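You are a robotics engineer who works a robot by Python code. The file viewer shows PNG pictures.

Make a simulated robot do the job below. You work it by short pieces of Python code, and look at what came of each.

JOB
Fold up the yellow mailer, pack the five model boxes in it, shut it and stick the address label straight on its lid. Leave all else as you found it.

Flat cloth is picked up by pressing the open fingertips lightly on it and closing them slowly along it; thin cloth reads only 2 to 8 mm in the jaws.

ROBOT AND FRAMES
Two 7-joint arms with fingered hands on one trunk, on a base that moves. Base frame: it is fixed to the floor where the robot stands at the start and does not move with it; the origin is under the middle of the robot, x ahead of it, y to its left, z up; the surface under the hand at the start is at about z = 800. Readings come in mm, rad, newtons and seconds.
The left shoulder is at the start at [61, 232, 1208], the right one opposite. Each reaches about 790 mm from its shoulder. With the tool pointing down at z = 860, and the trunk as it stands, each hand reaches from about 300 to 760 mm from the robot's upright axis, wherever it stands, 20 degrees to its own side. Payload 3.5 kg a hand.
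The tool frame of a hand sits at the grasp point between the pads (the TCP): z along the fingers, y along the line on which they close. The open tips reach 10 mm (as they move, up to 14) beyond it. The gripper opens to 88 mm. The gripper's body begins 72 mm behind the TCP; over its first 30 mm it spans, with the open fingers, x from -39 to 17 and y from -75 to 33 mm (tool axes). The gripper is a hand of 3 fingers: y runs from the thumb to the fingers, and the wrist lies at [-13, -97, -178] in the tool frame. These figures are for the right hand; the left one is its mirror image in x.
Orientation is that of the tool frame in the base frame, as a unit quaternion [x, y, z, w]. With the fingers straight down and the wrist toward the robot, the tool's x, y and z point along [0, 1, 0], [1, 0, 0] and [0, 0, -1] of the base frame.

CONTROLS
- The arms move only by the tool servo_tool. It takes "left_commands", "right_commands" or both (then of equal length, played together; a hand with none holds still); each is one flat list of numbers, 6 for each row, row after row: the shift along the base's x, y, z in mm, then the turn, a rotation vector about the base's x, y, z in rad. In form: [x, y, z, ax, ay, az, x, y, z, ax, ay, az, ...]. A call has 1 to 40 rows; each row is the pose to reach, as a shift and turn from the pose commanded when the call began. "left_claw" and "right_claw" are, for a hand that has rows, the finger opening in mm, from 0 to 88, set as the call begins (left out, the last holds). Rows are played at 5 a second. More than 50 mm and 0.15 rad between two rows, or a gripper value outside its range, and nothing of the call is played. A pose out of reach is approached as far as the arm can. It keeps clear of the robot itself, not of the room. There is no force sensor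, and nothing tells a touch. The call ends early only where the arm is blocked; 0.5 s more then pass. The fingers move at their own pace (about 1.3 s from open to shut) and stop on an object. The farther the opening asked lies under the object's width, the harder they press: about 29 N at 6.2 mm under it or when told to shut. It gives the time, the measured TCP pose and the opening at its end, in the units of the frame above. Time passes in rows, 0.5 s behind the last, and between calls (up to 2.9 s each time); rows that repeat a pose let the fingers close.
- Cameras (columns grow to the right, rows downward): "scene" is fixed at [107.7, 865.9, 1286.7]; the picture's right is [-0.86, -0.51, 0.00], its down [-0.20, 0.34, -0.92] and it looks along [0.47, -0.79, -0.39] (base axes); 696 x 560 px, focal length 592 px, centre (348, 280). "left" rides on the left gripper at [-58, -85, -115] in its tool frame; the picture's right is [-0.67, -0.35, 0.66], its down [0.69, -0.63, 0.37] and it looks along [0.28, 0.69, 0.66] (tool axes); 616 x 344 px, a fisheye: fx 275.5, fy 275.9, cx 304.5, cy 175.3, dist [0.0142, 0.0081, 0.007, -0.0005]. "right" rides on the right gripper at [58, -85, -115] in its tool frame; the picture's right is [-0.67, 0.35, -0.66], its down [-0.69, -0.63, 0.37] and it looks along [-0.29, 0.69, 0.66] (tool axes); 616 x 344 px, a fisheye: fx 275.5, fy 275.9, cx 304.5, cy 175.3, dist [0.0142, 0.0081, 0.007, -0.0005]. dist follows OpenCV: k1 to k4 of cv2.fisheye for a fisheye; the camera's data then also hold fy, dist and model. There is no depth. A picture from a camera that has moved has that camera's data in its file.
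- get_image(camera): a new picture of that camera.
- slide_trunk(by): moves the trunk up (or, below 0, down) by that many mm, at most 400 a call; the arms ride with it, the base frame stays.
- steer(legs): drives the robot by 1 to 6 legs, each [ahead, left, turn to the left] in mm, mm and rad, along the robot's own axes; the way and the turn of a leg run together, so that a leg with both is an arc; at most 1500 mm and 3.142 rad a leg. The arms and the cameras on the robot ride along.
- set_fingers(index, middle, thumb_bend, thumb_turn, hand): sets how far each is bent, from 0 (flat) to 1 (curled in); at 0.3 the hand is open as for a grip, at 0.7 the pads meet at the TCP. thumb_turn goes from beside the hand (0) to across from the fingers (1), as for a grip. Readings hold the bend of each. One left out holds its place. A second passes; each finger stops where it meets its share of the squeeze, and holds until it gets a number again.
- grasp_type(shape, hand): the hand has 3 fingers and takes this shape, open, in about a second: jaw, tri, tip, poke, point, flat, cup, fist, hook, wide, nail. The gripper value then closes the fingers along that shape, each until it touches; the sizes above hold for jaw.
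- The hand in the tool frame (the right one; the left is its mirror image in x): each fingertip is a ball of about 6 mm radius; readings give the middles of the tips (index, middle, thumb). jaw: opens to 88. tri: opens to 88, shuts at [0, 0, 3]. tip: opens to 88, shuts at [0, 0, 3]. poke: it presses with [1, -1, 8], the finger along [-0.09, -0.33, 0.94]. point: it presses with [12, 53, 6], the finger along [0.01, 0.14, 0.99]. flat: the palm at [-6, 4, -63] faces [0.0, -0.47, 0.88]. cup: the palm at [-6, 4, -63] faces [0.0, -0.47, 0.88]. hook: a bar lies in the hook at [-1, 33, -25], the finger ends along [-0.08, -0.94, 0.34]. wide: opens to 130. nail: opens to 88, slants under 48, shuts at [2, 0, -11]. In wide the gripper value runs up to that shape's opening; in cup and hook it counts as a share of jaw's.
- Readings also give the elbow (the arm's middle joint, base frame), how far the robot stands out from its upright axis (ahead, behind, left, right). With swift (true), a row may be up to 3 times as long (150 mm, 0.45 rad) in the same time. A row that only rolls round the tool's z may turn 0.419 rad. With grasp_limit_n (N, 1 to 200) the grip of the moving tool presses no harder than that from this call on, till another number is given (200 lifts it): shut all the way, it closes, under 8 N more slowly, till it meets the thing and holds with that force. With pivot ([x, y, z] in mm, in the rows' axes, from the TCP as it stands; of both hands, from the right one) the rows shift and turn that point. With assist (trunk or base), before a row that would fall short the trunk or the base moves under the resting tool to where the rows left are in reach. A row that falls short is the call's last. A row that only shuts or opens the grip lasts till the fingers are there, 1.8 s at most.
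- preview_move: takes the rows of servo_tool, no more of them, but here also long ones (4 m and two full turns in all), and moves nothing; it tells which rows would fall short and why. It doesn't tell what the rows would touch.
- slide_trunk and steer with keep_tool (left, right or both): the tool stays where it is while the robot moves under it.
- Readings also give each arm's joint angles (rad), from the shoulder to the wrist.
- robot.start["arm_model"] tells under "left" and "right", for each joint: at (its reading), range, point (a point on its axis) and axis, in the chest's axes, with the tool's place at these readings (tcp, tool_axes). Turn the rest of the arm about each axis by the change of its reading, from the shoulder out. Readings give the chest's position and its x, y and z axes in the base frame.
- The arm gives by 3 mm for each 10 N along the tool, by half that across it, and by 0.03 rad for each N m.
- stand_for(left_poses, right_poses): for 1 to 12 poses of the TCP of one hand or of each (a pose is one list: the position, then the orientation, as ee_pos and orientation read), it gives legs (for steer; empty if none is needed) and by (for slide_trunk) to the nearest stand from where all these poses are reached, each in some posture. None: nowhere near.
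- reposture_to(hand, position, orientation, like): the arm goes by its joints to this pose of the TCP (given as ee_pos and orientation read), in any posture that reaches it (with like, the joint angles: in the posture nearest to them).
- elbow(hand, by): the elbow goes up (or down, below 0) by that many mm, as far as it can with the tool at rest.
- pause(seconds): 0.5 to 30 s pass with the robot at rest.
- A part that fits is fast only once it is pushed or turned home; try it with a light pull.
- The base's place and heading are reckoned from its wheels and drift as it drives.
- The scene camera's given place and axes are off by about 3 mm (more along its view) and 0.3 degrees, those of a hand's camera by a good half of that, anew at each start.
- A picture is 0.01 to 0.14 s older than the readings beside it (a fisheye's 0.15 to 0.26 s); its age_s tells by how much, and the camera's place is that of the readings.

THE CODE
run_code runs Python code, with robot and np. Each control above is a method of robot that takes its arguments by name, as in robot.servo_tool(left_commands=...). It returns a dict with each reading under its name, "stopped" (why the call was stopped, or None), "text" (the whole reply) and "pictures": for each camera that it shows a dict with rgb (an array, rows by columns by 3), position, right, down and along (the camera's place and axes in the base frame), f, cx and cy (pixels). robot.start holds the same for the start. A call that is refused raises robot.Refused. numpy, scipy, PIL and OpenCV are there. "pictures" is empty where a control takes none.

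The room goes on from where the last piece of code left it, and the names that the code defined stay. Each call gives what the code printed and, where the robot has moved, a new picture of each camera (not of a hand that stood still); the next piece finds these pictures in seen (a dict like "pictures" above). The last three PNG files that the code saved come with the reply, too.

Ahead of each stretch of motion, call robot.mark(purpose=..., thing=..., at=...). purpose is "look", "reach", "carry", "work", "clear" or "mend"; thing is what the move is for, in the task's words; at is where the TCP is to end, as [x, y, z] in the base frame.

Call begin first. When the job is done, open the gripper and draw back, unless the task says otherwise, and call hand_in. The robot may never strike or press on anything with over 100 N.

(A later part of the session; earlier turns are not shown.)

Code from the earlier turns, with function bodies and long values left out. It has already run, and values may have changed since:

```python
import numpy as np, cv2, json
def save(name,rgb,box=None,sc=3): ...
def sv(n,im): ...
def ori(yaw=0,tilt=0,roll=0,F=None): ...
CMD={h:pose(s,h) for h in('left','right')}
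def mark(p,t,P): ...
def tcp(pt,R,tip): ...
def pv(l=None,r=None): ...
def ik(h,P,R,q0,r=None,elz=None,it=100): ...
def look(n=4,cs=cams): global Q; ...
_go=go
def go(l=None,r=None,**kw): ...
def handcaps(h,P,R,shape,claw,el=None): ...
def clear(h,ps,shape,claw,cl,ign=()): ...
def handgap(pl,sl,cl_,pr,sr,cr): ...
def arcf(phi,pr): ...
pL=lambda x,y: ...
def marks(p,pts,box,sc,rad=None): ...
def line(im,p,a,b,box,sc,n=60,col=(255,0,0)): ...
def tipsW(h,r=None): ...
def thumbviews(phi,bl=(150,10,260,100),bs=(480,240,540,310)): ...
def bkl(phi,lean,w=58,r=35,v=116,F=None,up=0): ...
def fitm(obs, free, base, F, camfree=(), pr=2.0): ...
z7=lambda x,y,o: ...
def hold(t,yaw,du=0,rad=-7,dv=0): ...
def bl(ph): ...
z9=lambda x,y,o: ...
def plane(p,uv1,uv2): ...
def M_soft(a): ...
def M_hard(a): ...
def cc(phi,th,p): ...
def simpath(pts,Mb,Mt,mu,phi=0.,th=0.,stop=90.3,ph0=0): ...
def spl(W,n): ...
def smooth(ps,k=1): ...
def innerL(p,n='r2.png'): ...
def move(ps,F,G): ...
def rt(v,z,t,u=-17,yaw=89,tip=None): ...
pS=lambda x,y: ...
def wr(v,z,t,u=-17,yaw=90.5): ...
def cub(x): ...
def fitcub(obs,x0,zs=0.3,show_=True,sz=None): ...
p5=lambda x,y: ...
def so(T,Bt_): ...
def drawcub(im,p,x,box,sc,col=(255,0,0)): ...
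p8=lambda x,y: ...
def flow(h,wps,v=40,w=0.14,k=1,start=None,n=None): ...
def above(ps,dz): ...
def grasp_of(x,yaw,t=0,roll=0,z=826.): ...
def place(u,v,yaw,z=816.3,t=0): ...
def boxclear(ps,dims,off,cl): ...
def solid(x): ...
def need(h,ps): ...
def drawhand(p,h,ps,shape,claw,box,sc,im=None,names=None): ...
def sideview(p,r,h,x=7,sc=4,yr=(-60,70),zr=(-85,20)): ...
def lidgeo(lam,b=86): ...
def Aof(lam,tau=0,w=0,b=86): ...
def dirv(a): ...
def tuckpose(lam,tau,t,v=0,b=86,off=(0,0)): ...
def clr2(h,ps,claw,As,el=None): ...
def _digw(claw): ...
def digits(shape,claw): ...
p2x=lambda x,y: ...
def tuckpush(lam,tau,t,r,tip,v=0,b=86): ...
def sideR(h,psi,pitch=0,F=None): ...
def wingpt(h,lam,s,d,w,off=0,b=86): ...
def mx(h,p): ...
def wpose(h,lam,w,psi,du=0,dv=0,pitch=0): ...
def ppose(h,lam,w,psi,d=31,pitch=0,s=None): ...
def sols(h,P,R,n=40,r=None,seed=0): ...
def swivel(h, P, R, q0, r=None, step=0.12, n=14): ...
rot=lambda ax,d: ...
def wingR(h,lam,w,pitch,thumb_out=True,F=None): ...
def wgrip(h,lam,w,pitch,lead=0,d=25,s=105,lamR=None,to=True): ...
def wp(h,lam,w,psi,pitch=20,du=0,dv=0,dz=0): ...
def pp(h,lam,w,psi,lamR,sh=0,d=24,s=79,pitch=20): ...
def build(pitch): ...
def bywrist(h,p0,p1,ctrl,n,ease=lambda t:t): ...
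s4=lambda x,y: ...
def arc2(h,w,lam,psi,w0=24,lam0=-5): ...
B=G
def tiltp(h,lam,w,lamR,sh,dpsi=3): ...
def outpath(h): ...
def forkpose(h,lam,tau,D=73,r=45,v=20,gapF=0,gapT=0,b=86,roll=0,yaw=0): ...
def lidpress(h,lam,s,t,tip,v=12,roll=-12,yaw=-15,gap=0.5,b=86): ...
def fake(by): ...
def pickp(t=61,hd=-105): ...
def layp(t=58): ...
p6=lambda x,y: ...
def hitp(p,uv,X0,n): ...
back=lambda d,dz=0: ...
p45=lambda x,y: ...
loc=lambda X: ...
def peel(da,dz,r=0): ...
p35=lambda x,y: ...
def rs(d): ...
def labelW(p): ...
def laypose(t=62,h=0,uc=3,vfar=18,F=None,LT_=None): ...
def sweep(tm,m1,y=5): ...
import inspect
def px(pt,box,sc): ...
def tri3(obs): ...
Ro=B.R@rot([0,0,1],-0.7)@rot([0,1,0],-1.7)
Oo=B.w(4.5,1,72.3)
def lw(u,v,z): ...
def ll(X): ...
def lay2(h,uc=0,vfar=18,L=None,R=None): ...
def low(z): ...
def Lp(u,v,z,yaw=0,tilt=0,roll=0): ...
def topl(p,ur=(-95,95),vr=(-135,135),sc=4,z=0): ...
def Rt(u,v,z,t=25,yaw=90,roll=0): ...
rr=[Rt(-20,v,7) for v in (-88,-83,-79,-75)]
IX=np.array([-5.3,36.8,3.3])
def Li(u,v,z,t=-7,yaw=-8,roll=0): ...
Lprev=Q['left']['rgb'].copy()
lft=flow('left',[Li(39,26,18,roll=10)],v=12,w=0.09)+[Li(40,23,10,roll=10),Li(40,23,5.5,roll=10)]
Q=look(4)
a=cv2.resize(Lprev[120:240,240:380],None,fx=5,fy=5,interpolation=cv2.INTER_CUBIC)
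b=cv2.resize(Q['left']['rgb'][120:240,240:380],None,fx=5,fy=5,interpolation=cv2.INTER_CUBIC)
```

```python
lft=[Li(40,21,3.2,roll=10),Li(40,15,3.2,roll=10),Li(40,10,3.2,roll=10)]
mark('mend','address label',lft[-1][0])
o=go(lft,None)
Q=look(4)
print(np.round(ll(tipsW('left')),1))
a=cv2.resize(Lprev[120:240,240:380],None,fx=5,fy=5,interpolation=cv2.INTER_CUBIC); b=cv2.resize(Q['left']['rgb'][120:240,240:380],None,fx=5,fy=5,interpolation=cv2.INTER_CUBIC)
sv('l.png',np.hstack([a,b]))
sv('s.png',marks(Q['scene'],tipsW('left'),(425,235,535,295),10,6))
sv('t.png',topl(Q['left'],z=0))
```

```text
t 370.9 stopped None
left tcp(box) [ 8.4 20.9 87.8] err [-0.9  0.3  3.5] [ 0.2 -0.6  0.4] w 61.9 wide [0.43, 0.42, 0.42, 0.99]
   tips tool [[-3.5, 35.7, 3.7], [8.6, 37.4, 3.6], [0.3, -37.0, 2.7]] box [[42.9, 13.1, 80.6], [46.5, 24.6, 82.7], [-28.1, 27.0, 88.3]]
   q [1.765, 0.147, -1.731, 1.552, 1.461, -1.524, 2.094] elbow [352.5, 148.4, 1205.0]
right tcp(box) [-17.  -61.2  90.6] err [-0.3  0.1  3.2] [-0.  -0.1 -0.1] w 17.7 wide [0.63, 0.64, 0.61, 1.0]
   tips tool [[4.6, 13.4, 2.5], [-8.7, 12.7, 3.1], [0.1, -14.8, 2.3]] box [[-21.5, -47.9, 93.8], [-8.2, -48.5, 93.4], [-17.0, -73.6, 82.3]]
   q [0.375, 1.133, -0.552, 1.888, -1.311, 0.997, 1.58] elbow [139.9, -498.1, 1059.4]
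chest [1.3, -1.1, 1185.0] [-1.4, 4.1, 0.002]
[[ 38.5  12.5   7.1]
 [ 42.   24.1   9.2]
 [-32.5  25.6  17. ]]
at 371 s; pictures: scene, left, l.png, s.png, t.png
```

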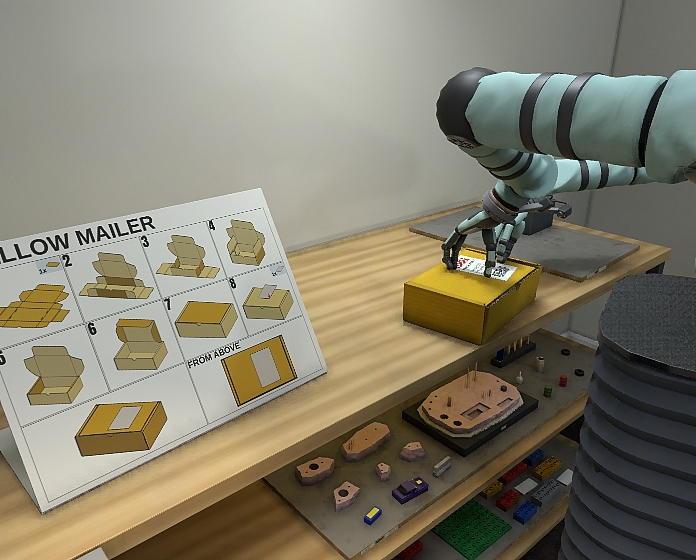

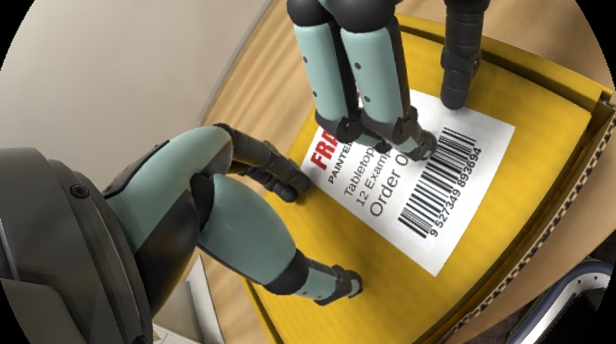

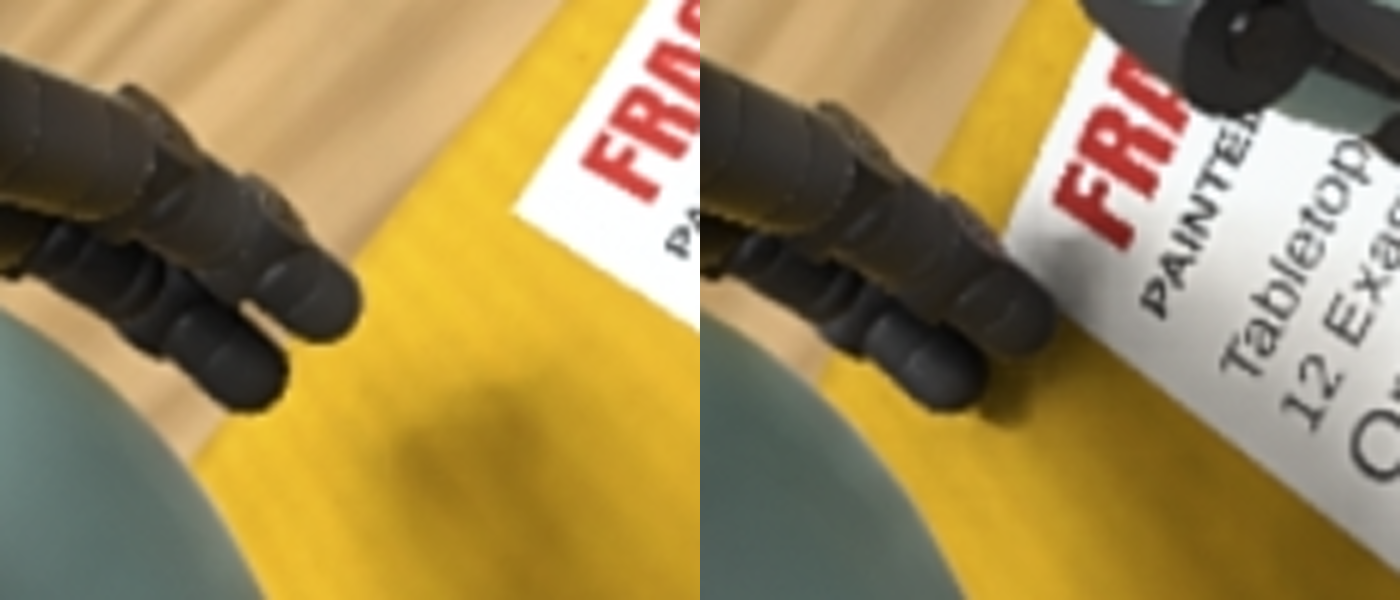

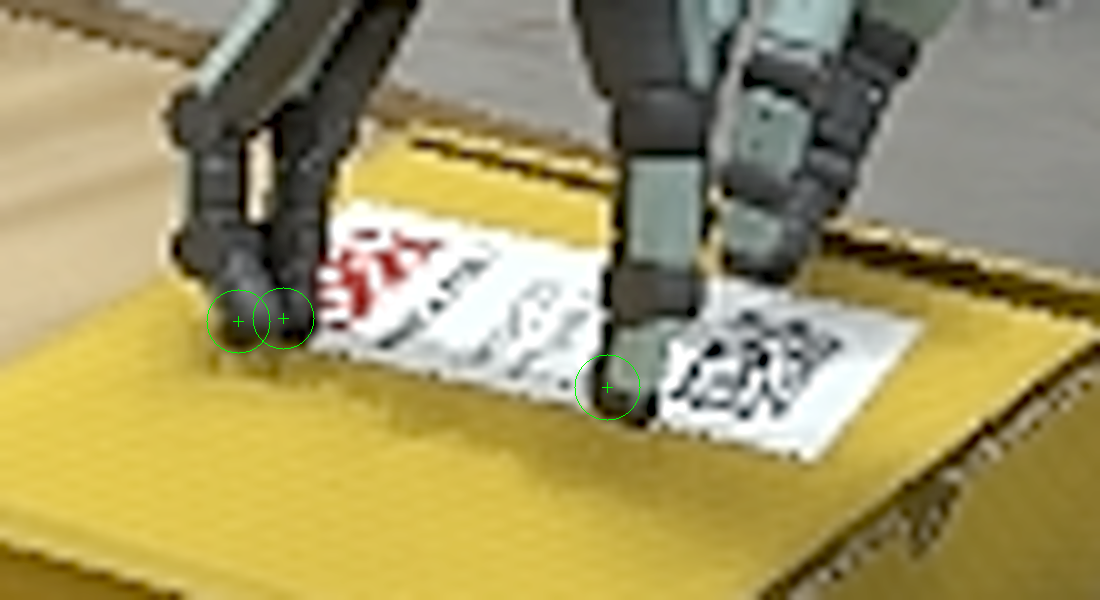

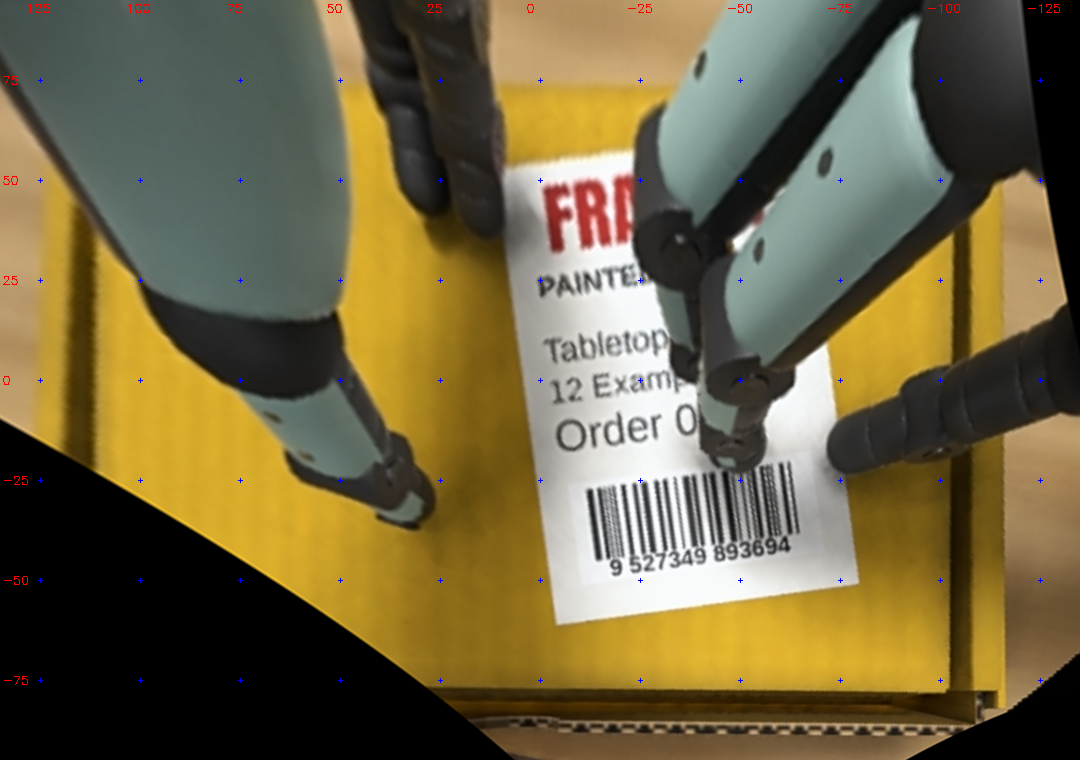

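```python
Sprev=Q['scene']['rgb'].copy(); Rprev=Q['right']['rgb'].copy()
lft=[Li(40,7,3.4,roll=10),Li(40,4,3.4,roll=10),Li(40,1,3.4,roll=10)]
mark('mend','address label',lft[-1][0])
o=go(lft,None)
Q=look(4)
print(np.round(ll(tipsW('left')),1))
a=cv2.resize(Rprev[130:320,215:375],None,fx=4,fy=4,interpolation=cv2.INTER_CUBIC); b=cv2.resize(Q['right']['rgb'][130:320,215:375],None,fx=4,fy=4,interpolation=cv2.INTER_CUBIC)
sv('r.png',np.hstack([a,b]))
save('l.png',Q['left']['rgb'],(250,70,530,310),4)
sv('t.png',topl(Q['left'],z=0))
```

```text
t 372.0 stopped None
left tcp(box) [ 9.2 10.5 89.3] err [-0.  -1.   4.8] [ 0.1 -0.8  0.5] w 60.2 wide [0.42, 0.42, 0.42, 0.99]
   tips tool [[-7.0, 36.9, 2.6], [8.6, 37.4, 3.6], [0.3, -37.0, 2.7]] box [[44.4, -1.0, 82.6], [47.3, 14.3, 84.4], [-27.4, 16.6, 89.6]]
   q [1.766, 0.115, -1.723, 1.511, 1.468, -1.525, 2.087] elbow [346.1, 137.9, 1200.4]
right tcp(box) [-16.4 -62.6  90.4] err [ 0.3 -1.4  3. ] [-0.1 -0.1 -0.2] w 17.1 wide [0.63, 0.64, 0.62, 1.0]
   tips tool [[4.6, 13.4, 2.5], [-8.7, 12.7, 3.1], [0.0, -15.7, 2.0]] box [[-20.9, -49.4, 93.6], [-7.6, -50.0, 93.2], [-16.4, -76.0, 82.0]]
   q [0.377, 1.134, -0.552, 1.89, -1.311, 0.998, 1.583] elbow [136.1, -501.6, 1056.3]
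chest [1.7, -1.5, 1185.7] [-1.4, 4.0, 0.002]
[[ 40.2  -1.5   9.1]
 [ 42.9  13.8  10.8]
 [-31.5  15.2  18.3]]
at 372 s; pictures: scene, left, r.png, l.png, t.png
```

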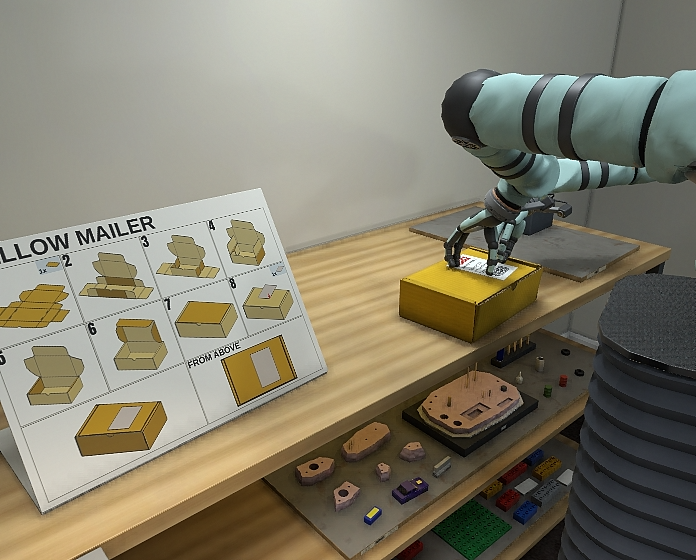

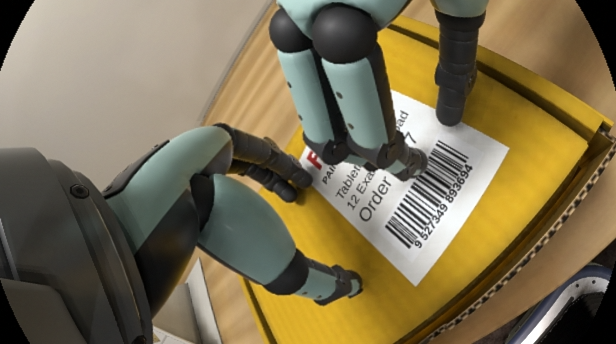

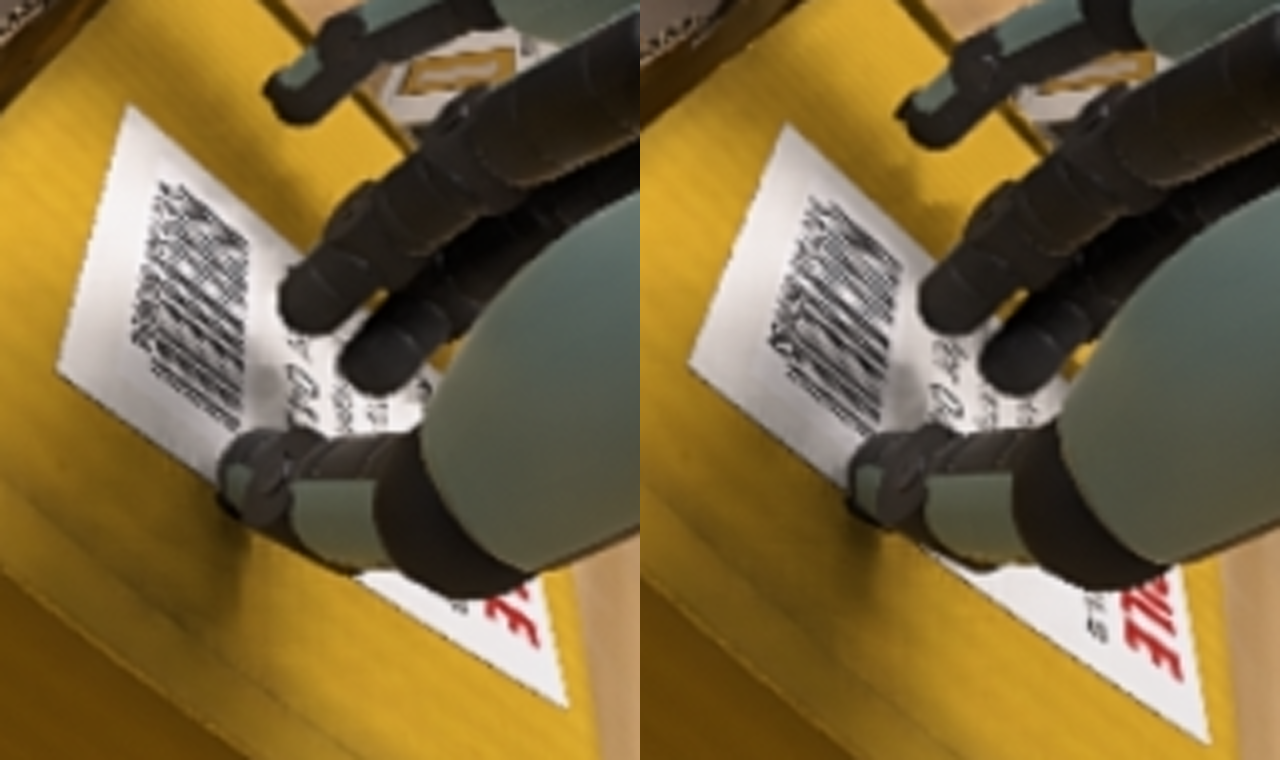

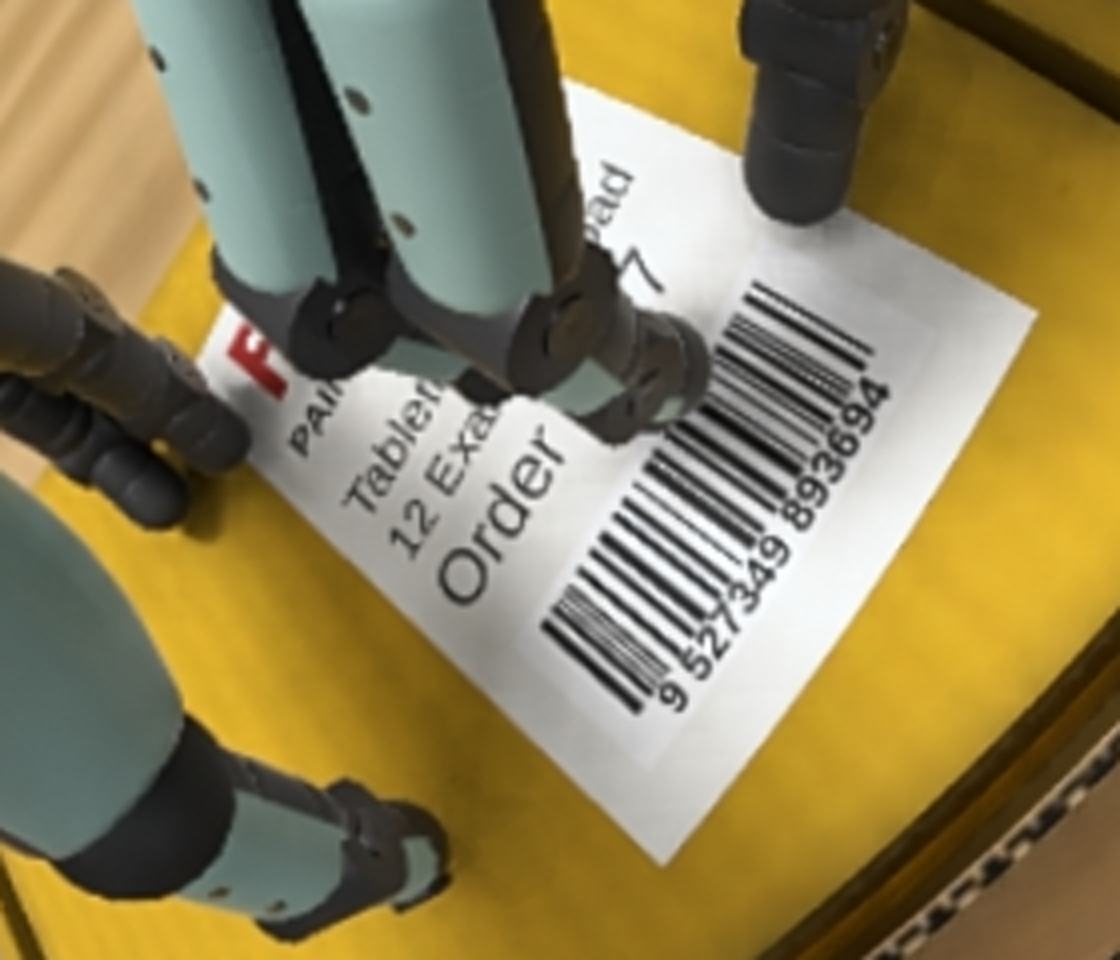

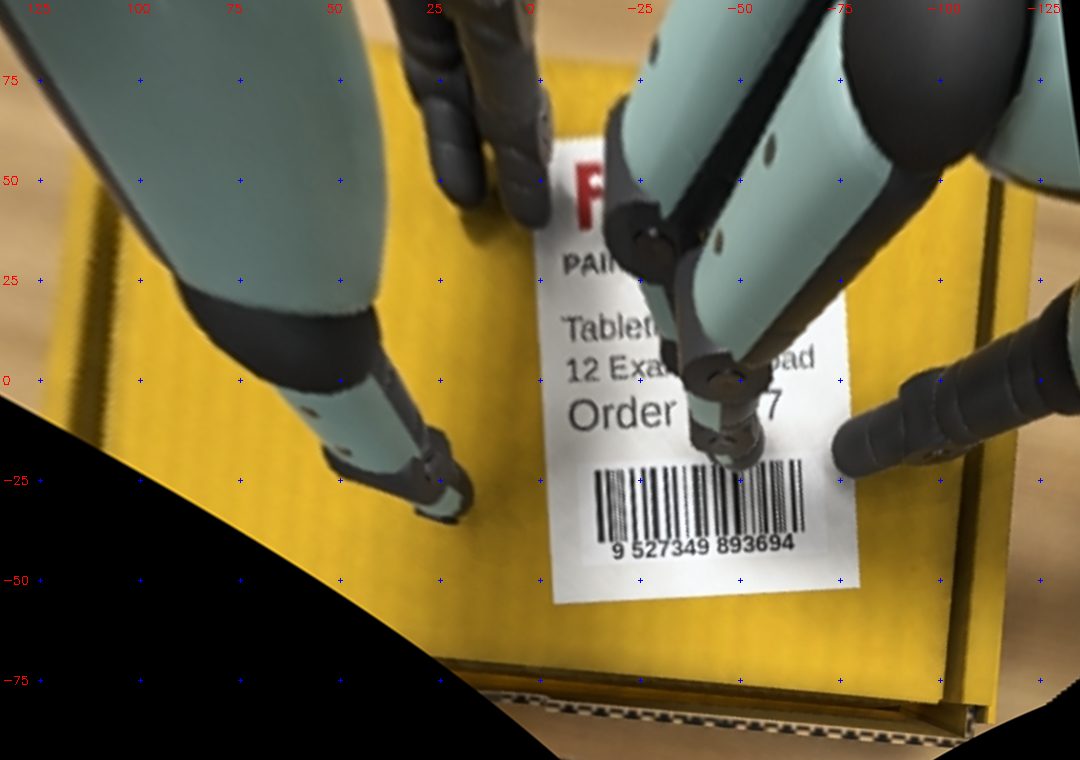

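```python
Q=look(8)
def gam(im,g=0.6): return (255*(im/255.)**g).astype(np.uint8)
sv('r.png',gam(cv2.resize(Q['right']['rgb'][205:325,215:370],None,fx=8,fy=8,interpolation=cv2.INTER_CUBIC)))
sv('l.png',gam(cv2.resize(Q['left']['rgb'][70:170,385:520],None,fx=9,fy=9,interpolation=cv2.INTER_CUBIC)))
sv('t.png',topl(Q['right'],(-80,80),(-120,20),7,z=0))
```

```text
at 372 s; pictures: r.png, l.png, t.png
```

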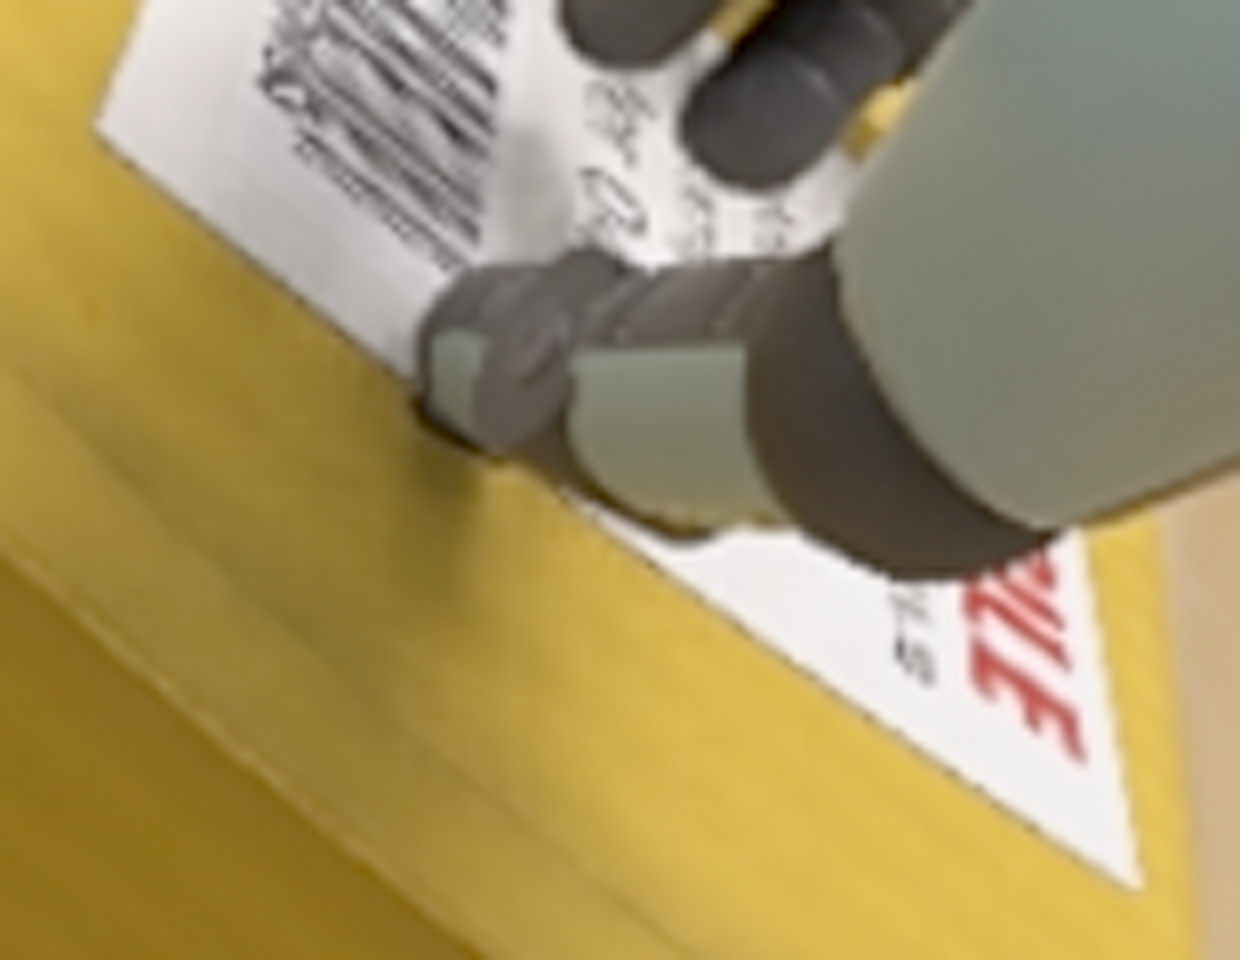

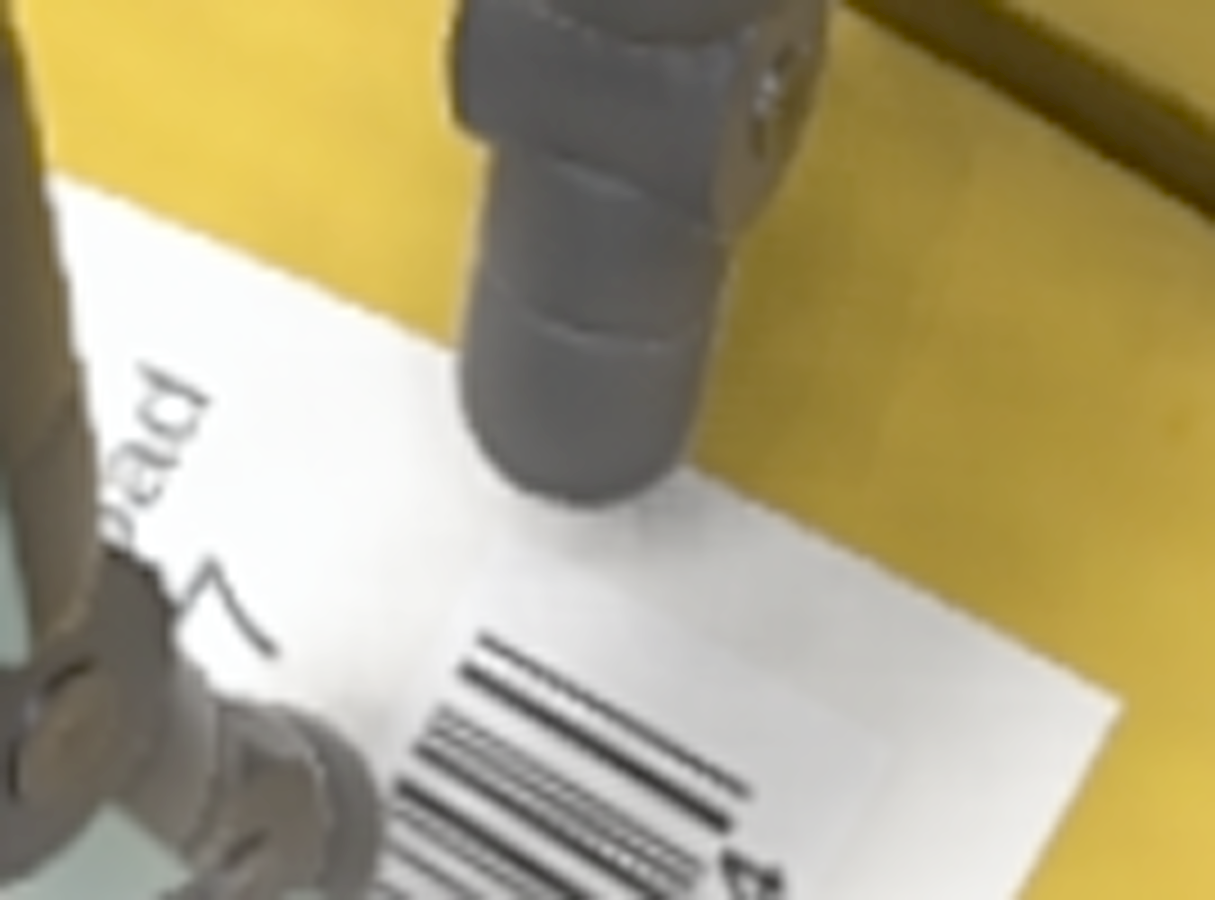

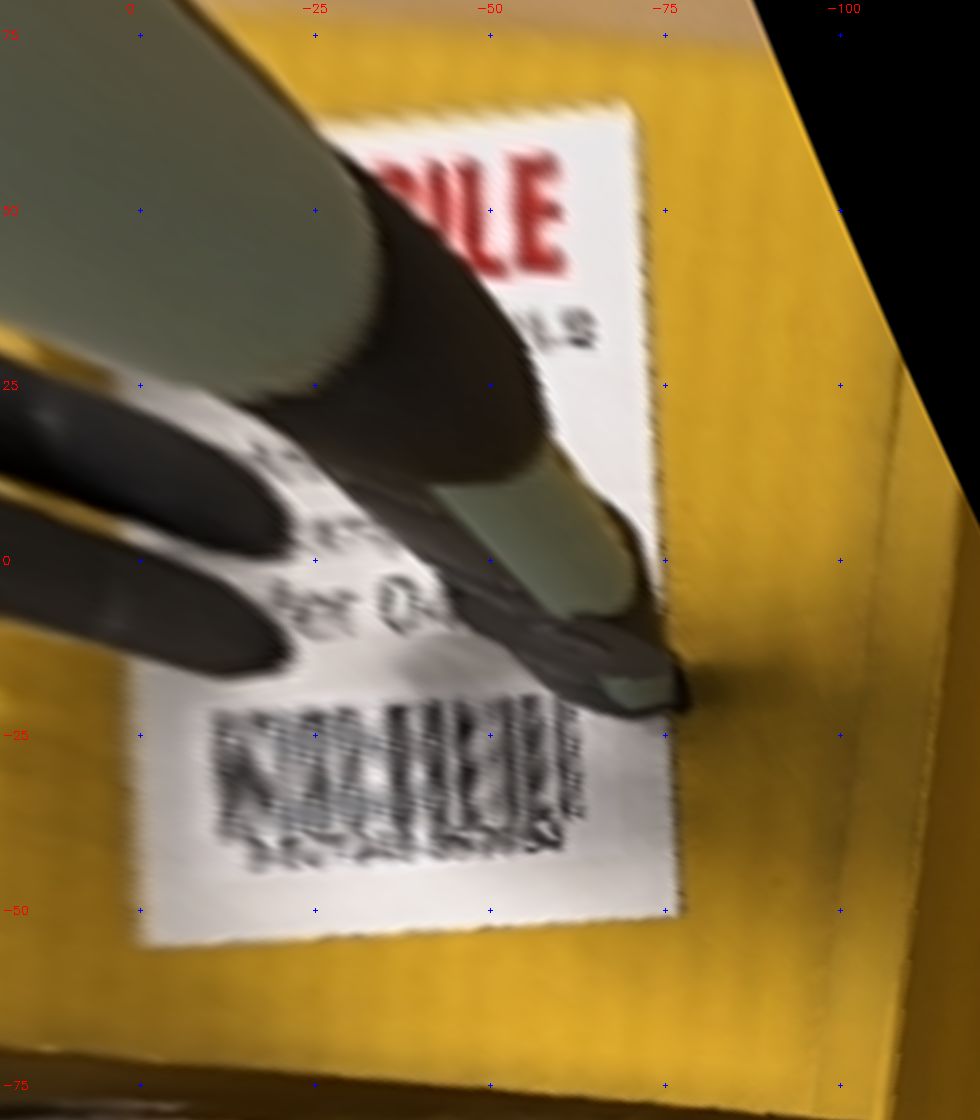

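```python
Ro1,Oo1=Ro.copy(),Oo.copy()
corner=lw(-80.5,-101.5,0)
Ro=rot([0,0,1],-4.6)@Ro1; Oo=corner-Ro@np.array([-77.5,-107,0.])
sv('t.png',topl(Q['left'],z=0)); sv('t2.png',topl(Q['right'],z=0)); sv('t3.png',topl(Q['scene'],z=0))
print(np.round(ll(CMD['right'][0]),1),np.round(ll(CMD['left'][0]),1), np.round(Oo,1))
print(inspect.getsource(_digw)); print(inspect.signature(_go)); 
import re
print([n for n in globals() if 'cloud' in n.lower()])
```

```text
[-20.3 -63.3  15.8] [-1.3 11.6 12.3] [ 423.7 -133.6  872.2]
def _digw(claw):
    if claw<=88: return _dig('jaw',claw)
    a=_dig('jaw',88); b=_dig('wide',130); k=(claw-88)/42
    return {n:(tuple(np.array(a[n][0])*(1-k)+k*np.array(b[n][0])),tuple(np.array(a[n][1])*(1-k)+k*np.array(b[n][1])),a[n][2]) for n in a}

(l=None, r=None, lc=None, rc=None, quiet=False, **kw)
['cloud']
at 372 s; pictures: t.png, t2.png, t3.png
```

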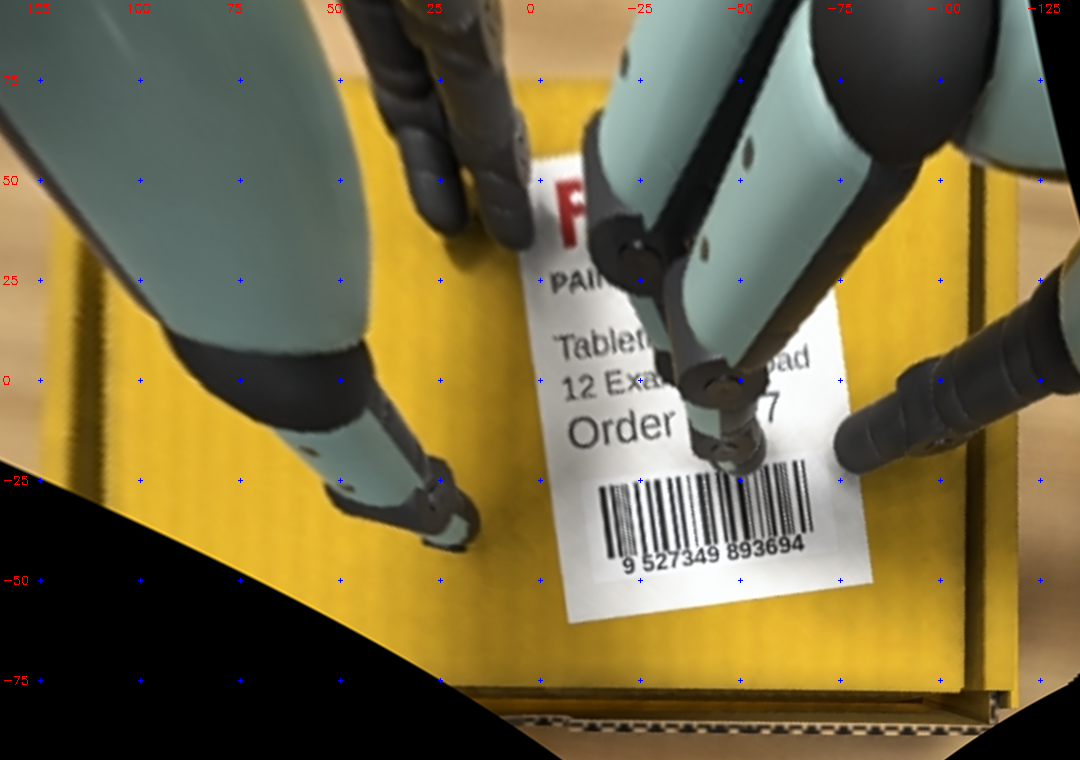

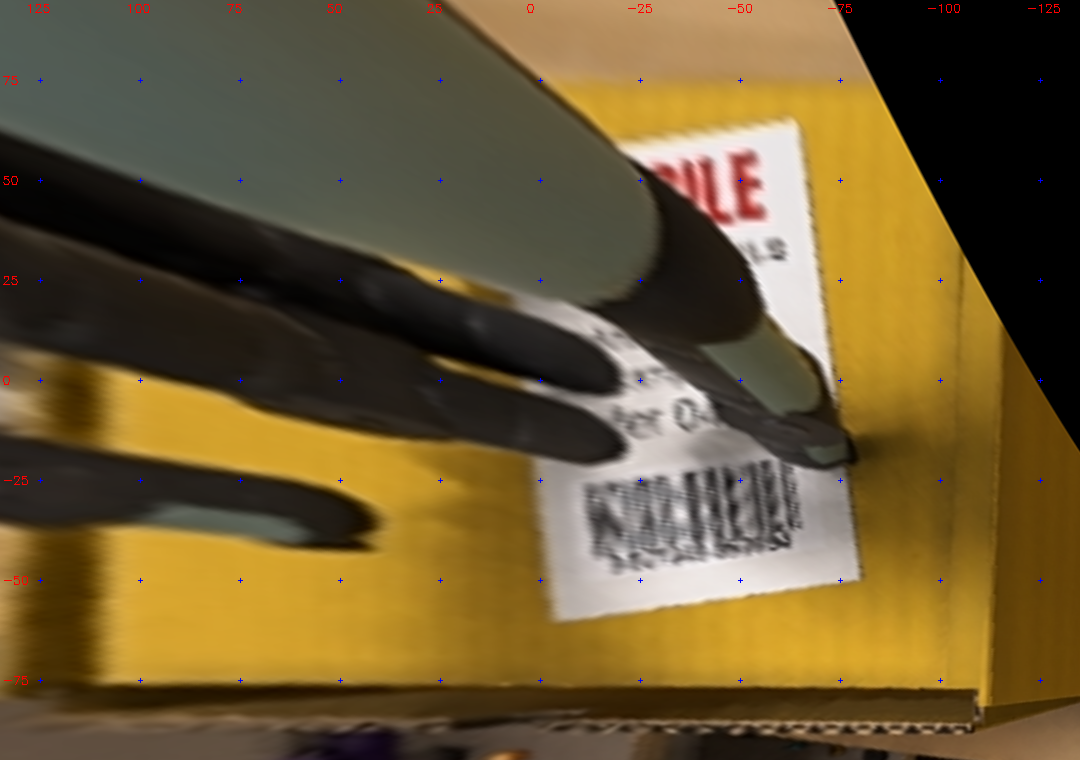

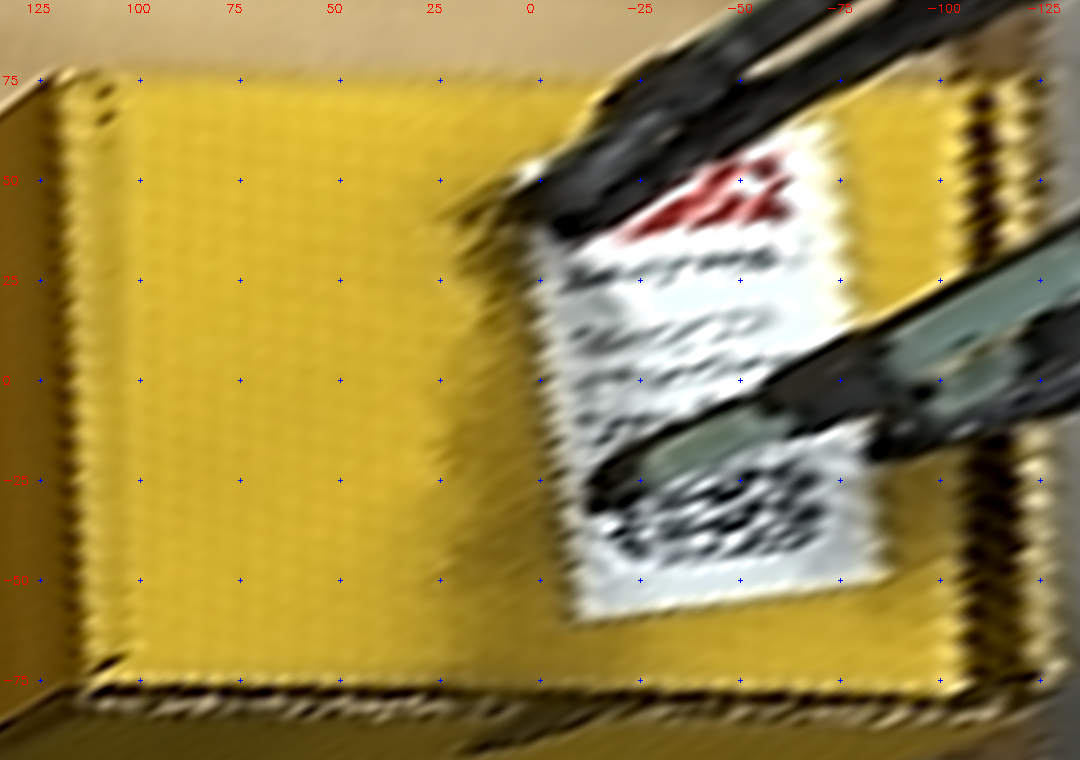

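```python
def lidcloud():
    pts=[];nm=[]
    for u in np.arange(-77,76,2.):
        for v in np.arange(-107,108,2.): pts.append((u,v,0)); nm.append('lid')
        for s in (-1,1):
            for v in (110,114,118): pts.append((u,s*v,2.7-0.03*u)); nm.append('top')
            for z in np.arange(-68,2,3.): pts.append((u,s*118,z)); nm.append('side')
    for v in np.arange(-118,118,2.):
        for z in np.arange(-68,4,3.): pts.append((-85,v,z)); nm.append('front')
    from scipy.spatial import cKDTree
    return cKDTree(Oo+np.array(pts)@Ro.T),np.array(nm)
lcl=lidcloud()
TH=np.array([0,-21.5,3.3]); dg=np.array([np.cos(np.radians(53)),np.sin(np.radians(53))]); c0=np.array([-50,-80.])
def Rc0(s,z,t=49,yaw=53,lat=0):
    p=c0+s*dg+lat*np.array([-dg[1],dg[0]]); return Rt(p[0],p[1],z,t,yaw)
P,R=CMD['right']
rr=flow('right',[(P+Ro@np.array([0,-6,9.]),R),Rc0(-20,24,44,58),Rc0(-15,14)],v=14,w=0.13)+[Rc0(-15,9),Rc0(-15,6)]
P,R=CMD['left']
lft=flow('left',[(P+Ro@np.array([0,6,12.]),R),Lp(-22,42,28,-10,0),Lp(-25,42,14,-10,0)],v=12,w=0.1,n=len(rr)-3)+[Lp(-25,42,z,-10,0) for z in (8,4,1.5)]
print(len(rr),len(lft),pv(lft,rr)); print(handgap(lft,'wide',30,rr,'wide',30)); print(clear('right',rr,'wide',30,lcl,ign=('th1',)))
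print({n:(np.round(ll(a)),np.round(ll(b)),rd) for n,(a,b,rd) in handcaps('right',*rr[-1],'wide',30).items()})
q=np.array(o['right_joint angles'])
for p in rr: q,ok,pts=ik('right',p[0],p[1],q); print(np.round(q,2),ok,np.round(pts[3]))
```

```text
10 10 every row is in reach
[(33, 'th3', 'md2'), (41, 'cam', 'ix2'), (52, 'cam', 'ix2'), (66, 'cam', 'ix2'), (77, 'cam', 'ix2'), (80, 'cam', 'ix2'), (80, 'cam', 'ix2'), (80, 'cam', 'ix2'), (81, 'cam', 'ix2'), (81, 'cam', 'ix2')]
[(17, 'th2', np.str_('top')), (18, 'th2', np.str_('top')), (19, 'th2', np.str_('top')), (19, 'th2', np.str_('top')), (20, 'th2', np.str_('top')), (20, 'th2', np.str_('top')), (18, 'th2', np.str_('top')), (11, 'th2', np.str_('top')), (6, 'th2', np.str_('top')), (3, 'th2', np.str_('top'))]
{'wrist': (array([-161., -249.,   68.]), array([-134., -213.,   65.]), 46), 'cuff': (array([-112., -184.,   62.]), array([-116., -189.,   63.]), 34), 'cam': (array([-184., -162.,   36.]), array([-196., -171.,   35.]), 19), 'camarm': (array([-146., -191.,   50.]), array([-188., -167.,   35.]), 10), 'palm1': (array([ -78., -104.,   84.]), array([-108., -152.,   62.]), 12), 'palm2': (array([ -57., -120.,   84.]), array([ -87., -168.,   62.]), 12), 'ix1': (array([-46., -67.,  38.]), array([-55., -75.,  68.]), 7), 'ix2': (array([-55., -75.,  68.]), array([ -78., -100.,   85.]), 9), 'th1': (array([-59., -93.,   7.]), array([ -69., -105.,   17.]), 7), 'th2': (array([ -69., -105.,   17.]), array([ -81., -121.,   32.]), 9), 'th3': (array([ -81., -121.,   32.]), array([ -92., -133.,   54.]), 14), 'md1': (array([-36., -75.,  38.]), array([-42., -85.,  68.]), 7), 'md2': (array([-42., -85.,  68.]), array([ -60., -113.,   85.]), 9)}
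[ 0.33  1.15 -0.51  1.91 -1.28  0.97  1.58] True [ 125. -503. 1056.]
[ 0.23  1.15 -0.44  1.96 -1.25  0.87  1.61] True [ 103. -507. 1054.]
[ 0.11  1.14 -0.37  2.03 -1.21  0.75  1.64] True [  77. -508. 1048.]
[-0.01  1.12 -0.3   2.08 -1.19  0.63  1.67] True [  51. -507. 1041.]
[-0.11  1.07 -0.25  2.14 -1.17  0.52  1.69] True [  24. -502. 1032.]
[-0.21  1.01 -0.2   2.19 -1.16  0.42  1.69] True [  -2. -493. 1022.]
[-0.29  0.91 -0.17  2.21 -1.14  0.36  1.64] True [ -29. -475. 1004.]
[-0.35  0.75 -0.13  2.19 -1.13  0.38  1.51] True [ -54. -440.  975.]
[-0.34  0.73 -0.14  2.17 -1.13  0.4   1.49] True [ -55. -436.  972.]
[-0.34  0.72 -0.14  2.16 -1.13  0.41  1.48] True [ -56. -434.  970.]
at 372 s; pictures: scene
```

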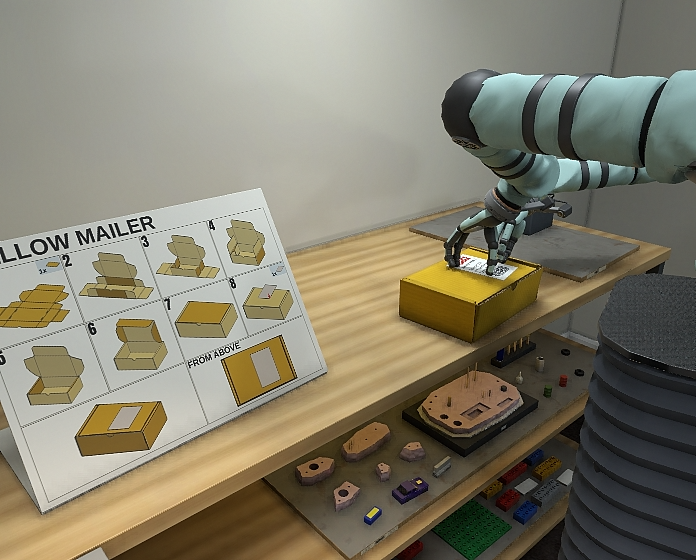

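```python
mark('mend','address label',rr[-1][0])
o=go(lft,rr,lc=0,rc=30,grasp_limit_n=200)
Q=look(6)
print(np.round(ll(tipsW('right')),1),np.round(ll(tipsW('left')),1))
sv('r.png',gam(cv2.resize(Q['right']['rgb'][170:320,190:370],None,fx=7,fy=7,interpolation=cv2.INTER_CUBIC)))
sv('t.png',topl(Q['left'],z=0)); sv('t2.png',topl(Q['right'],(-95,20),(-125,-20),9,z=0))
```

```text
t 375.2 stopped None
left tcp(box) [-15.1  41.5  79.1] err [-3.9 -2.6  6.1] [-0.1  0.  -0.1] w 0.3 wide [0.73, 0.72, 0.73, 1.0]
   tips tool [[-5.5, -4.1, 1.0], [8.9, -1.3, 1.3], [1.9, 0.8, 0.3]] box [[-20.5, 37.2, 78.0], [-14.0, 50.4, 77.8], [-13.8, 43.1, 78.8]]
   q [1.67, 0.335, -1.756, 1.852, 1.084, -1.393, 2.224] elbow [365.1, 209.6, 1185.9]
right tcp(box) [-49.4 -75.4  96.1] err [1.  2.2 1.1] [0.1 0.  0. ] w 30.5 wide [0.56, 0.56, 0.56, 1.0]
   tips tool [[4.3, 21.2, 3.9], [-9.2, 20.4, 3.4], [1.2, -20.4, 2.0]] box [[-41.6, -60.1, 109.7], [-32.2, -69.8, 109.8], [-57.8, -83.4, 79.2]]
   q [-0.34, 0.728, -0.14, 2.178, -1.141, 0.393, 1.506] elbow [-54.9, -435.7, 968.4]
chest [-0.0, 0.2, 1184.9] [-1.5, 4.1, 0.002]
[[-44.5 -64.4  38.9]
 [-34.3 -73.3  38.6]
 [-59.4 -89.2   8.7]] [[-33.5  34.4   6.7]
 [-28.2  48.1   6.4]
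 [-27.3  40.8   7.4]]
at 375 s; pictures: scene, right, left, r.png, t.png, t2.png
```

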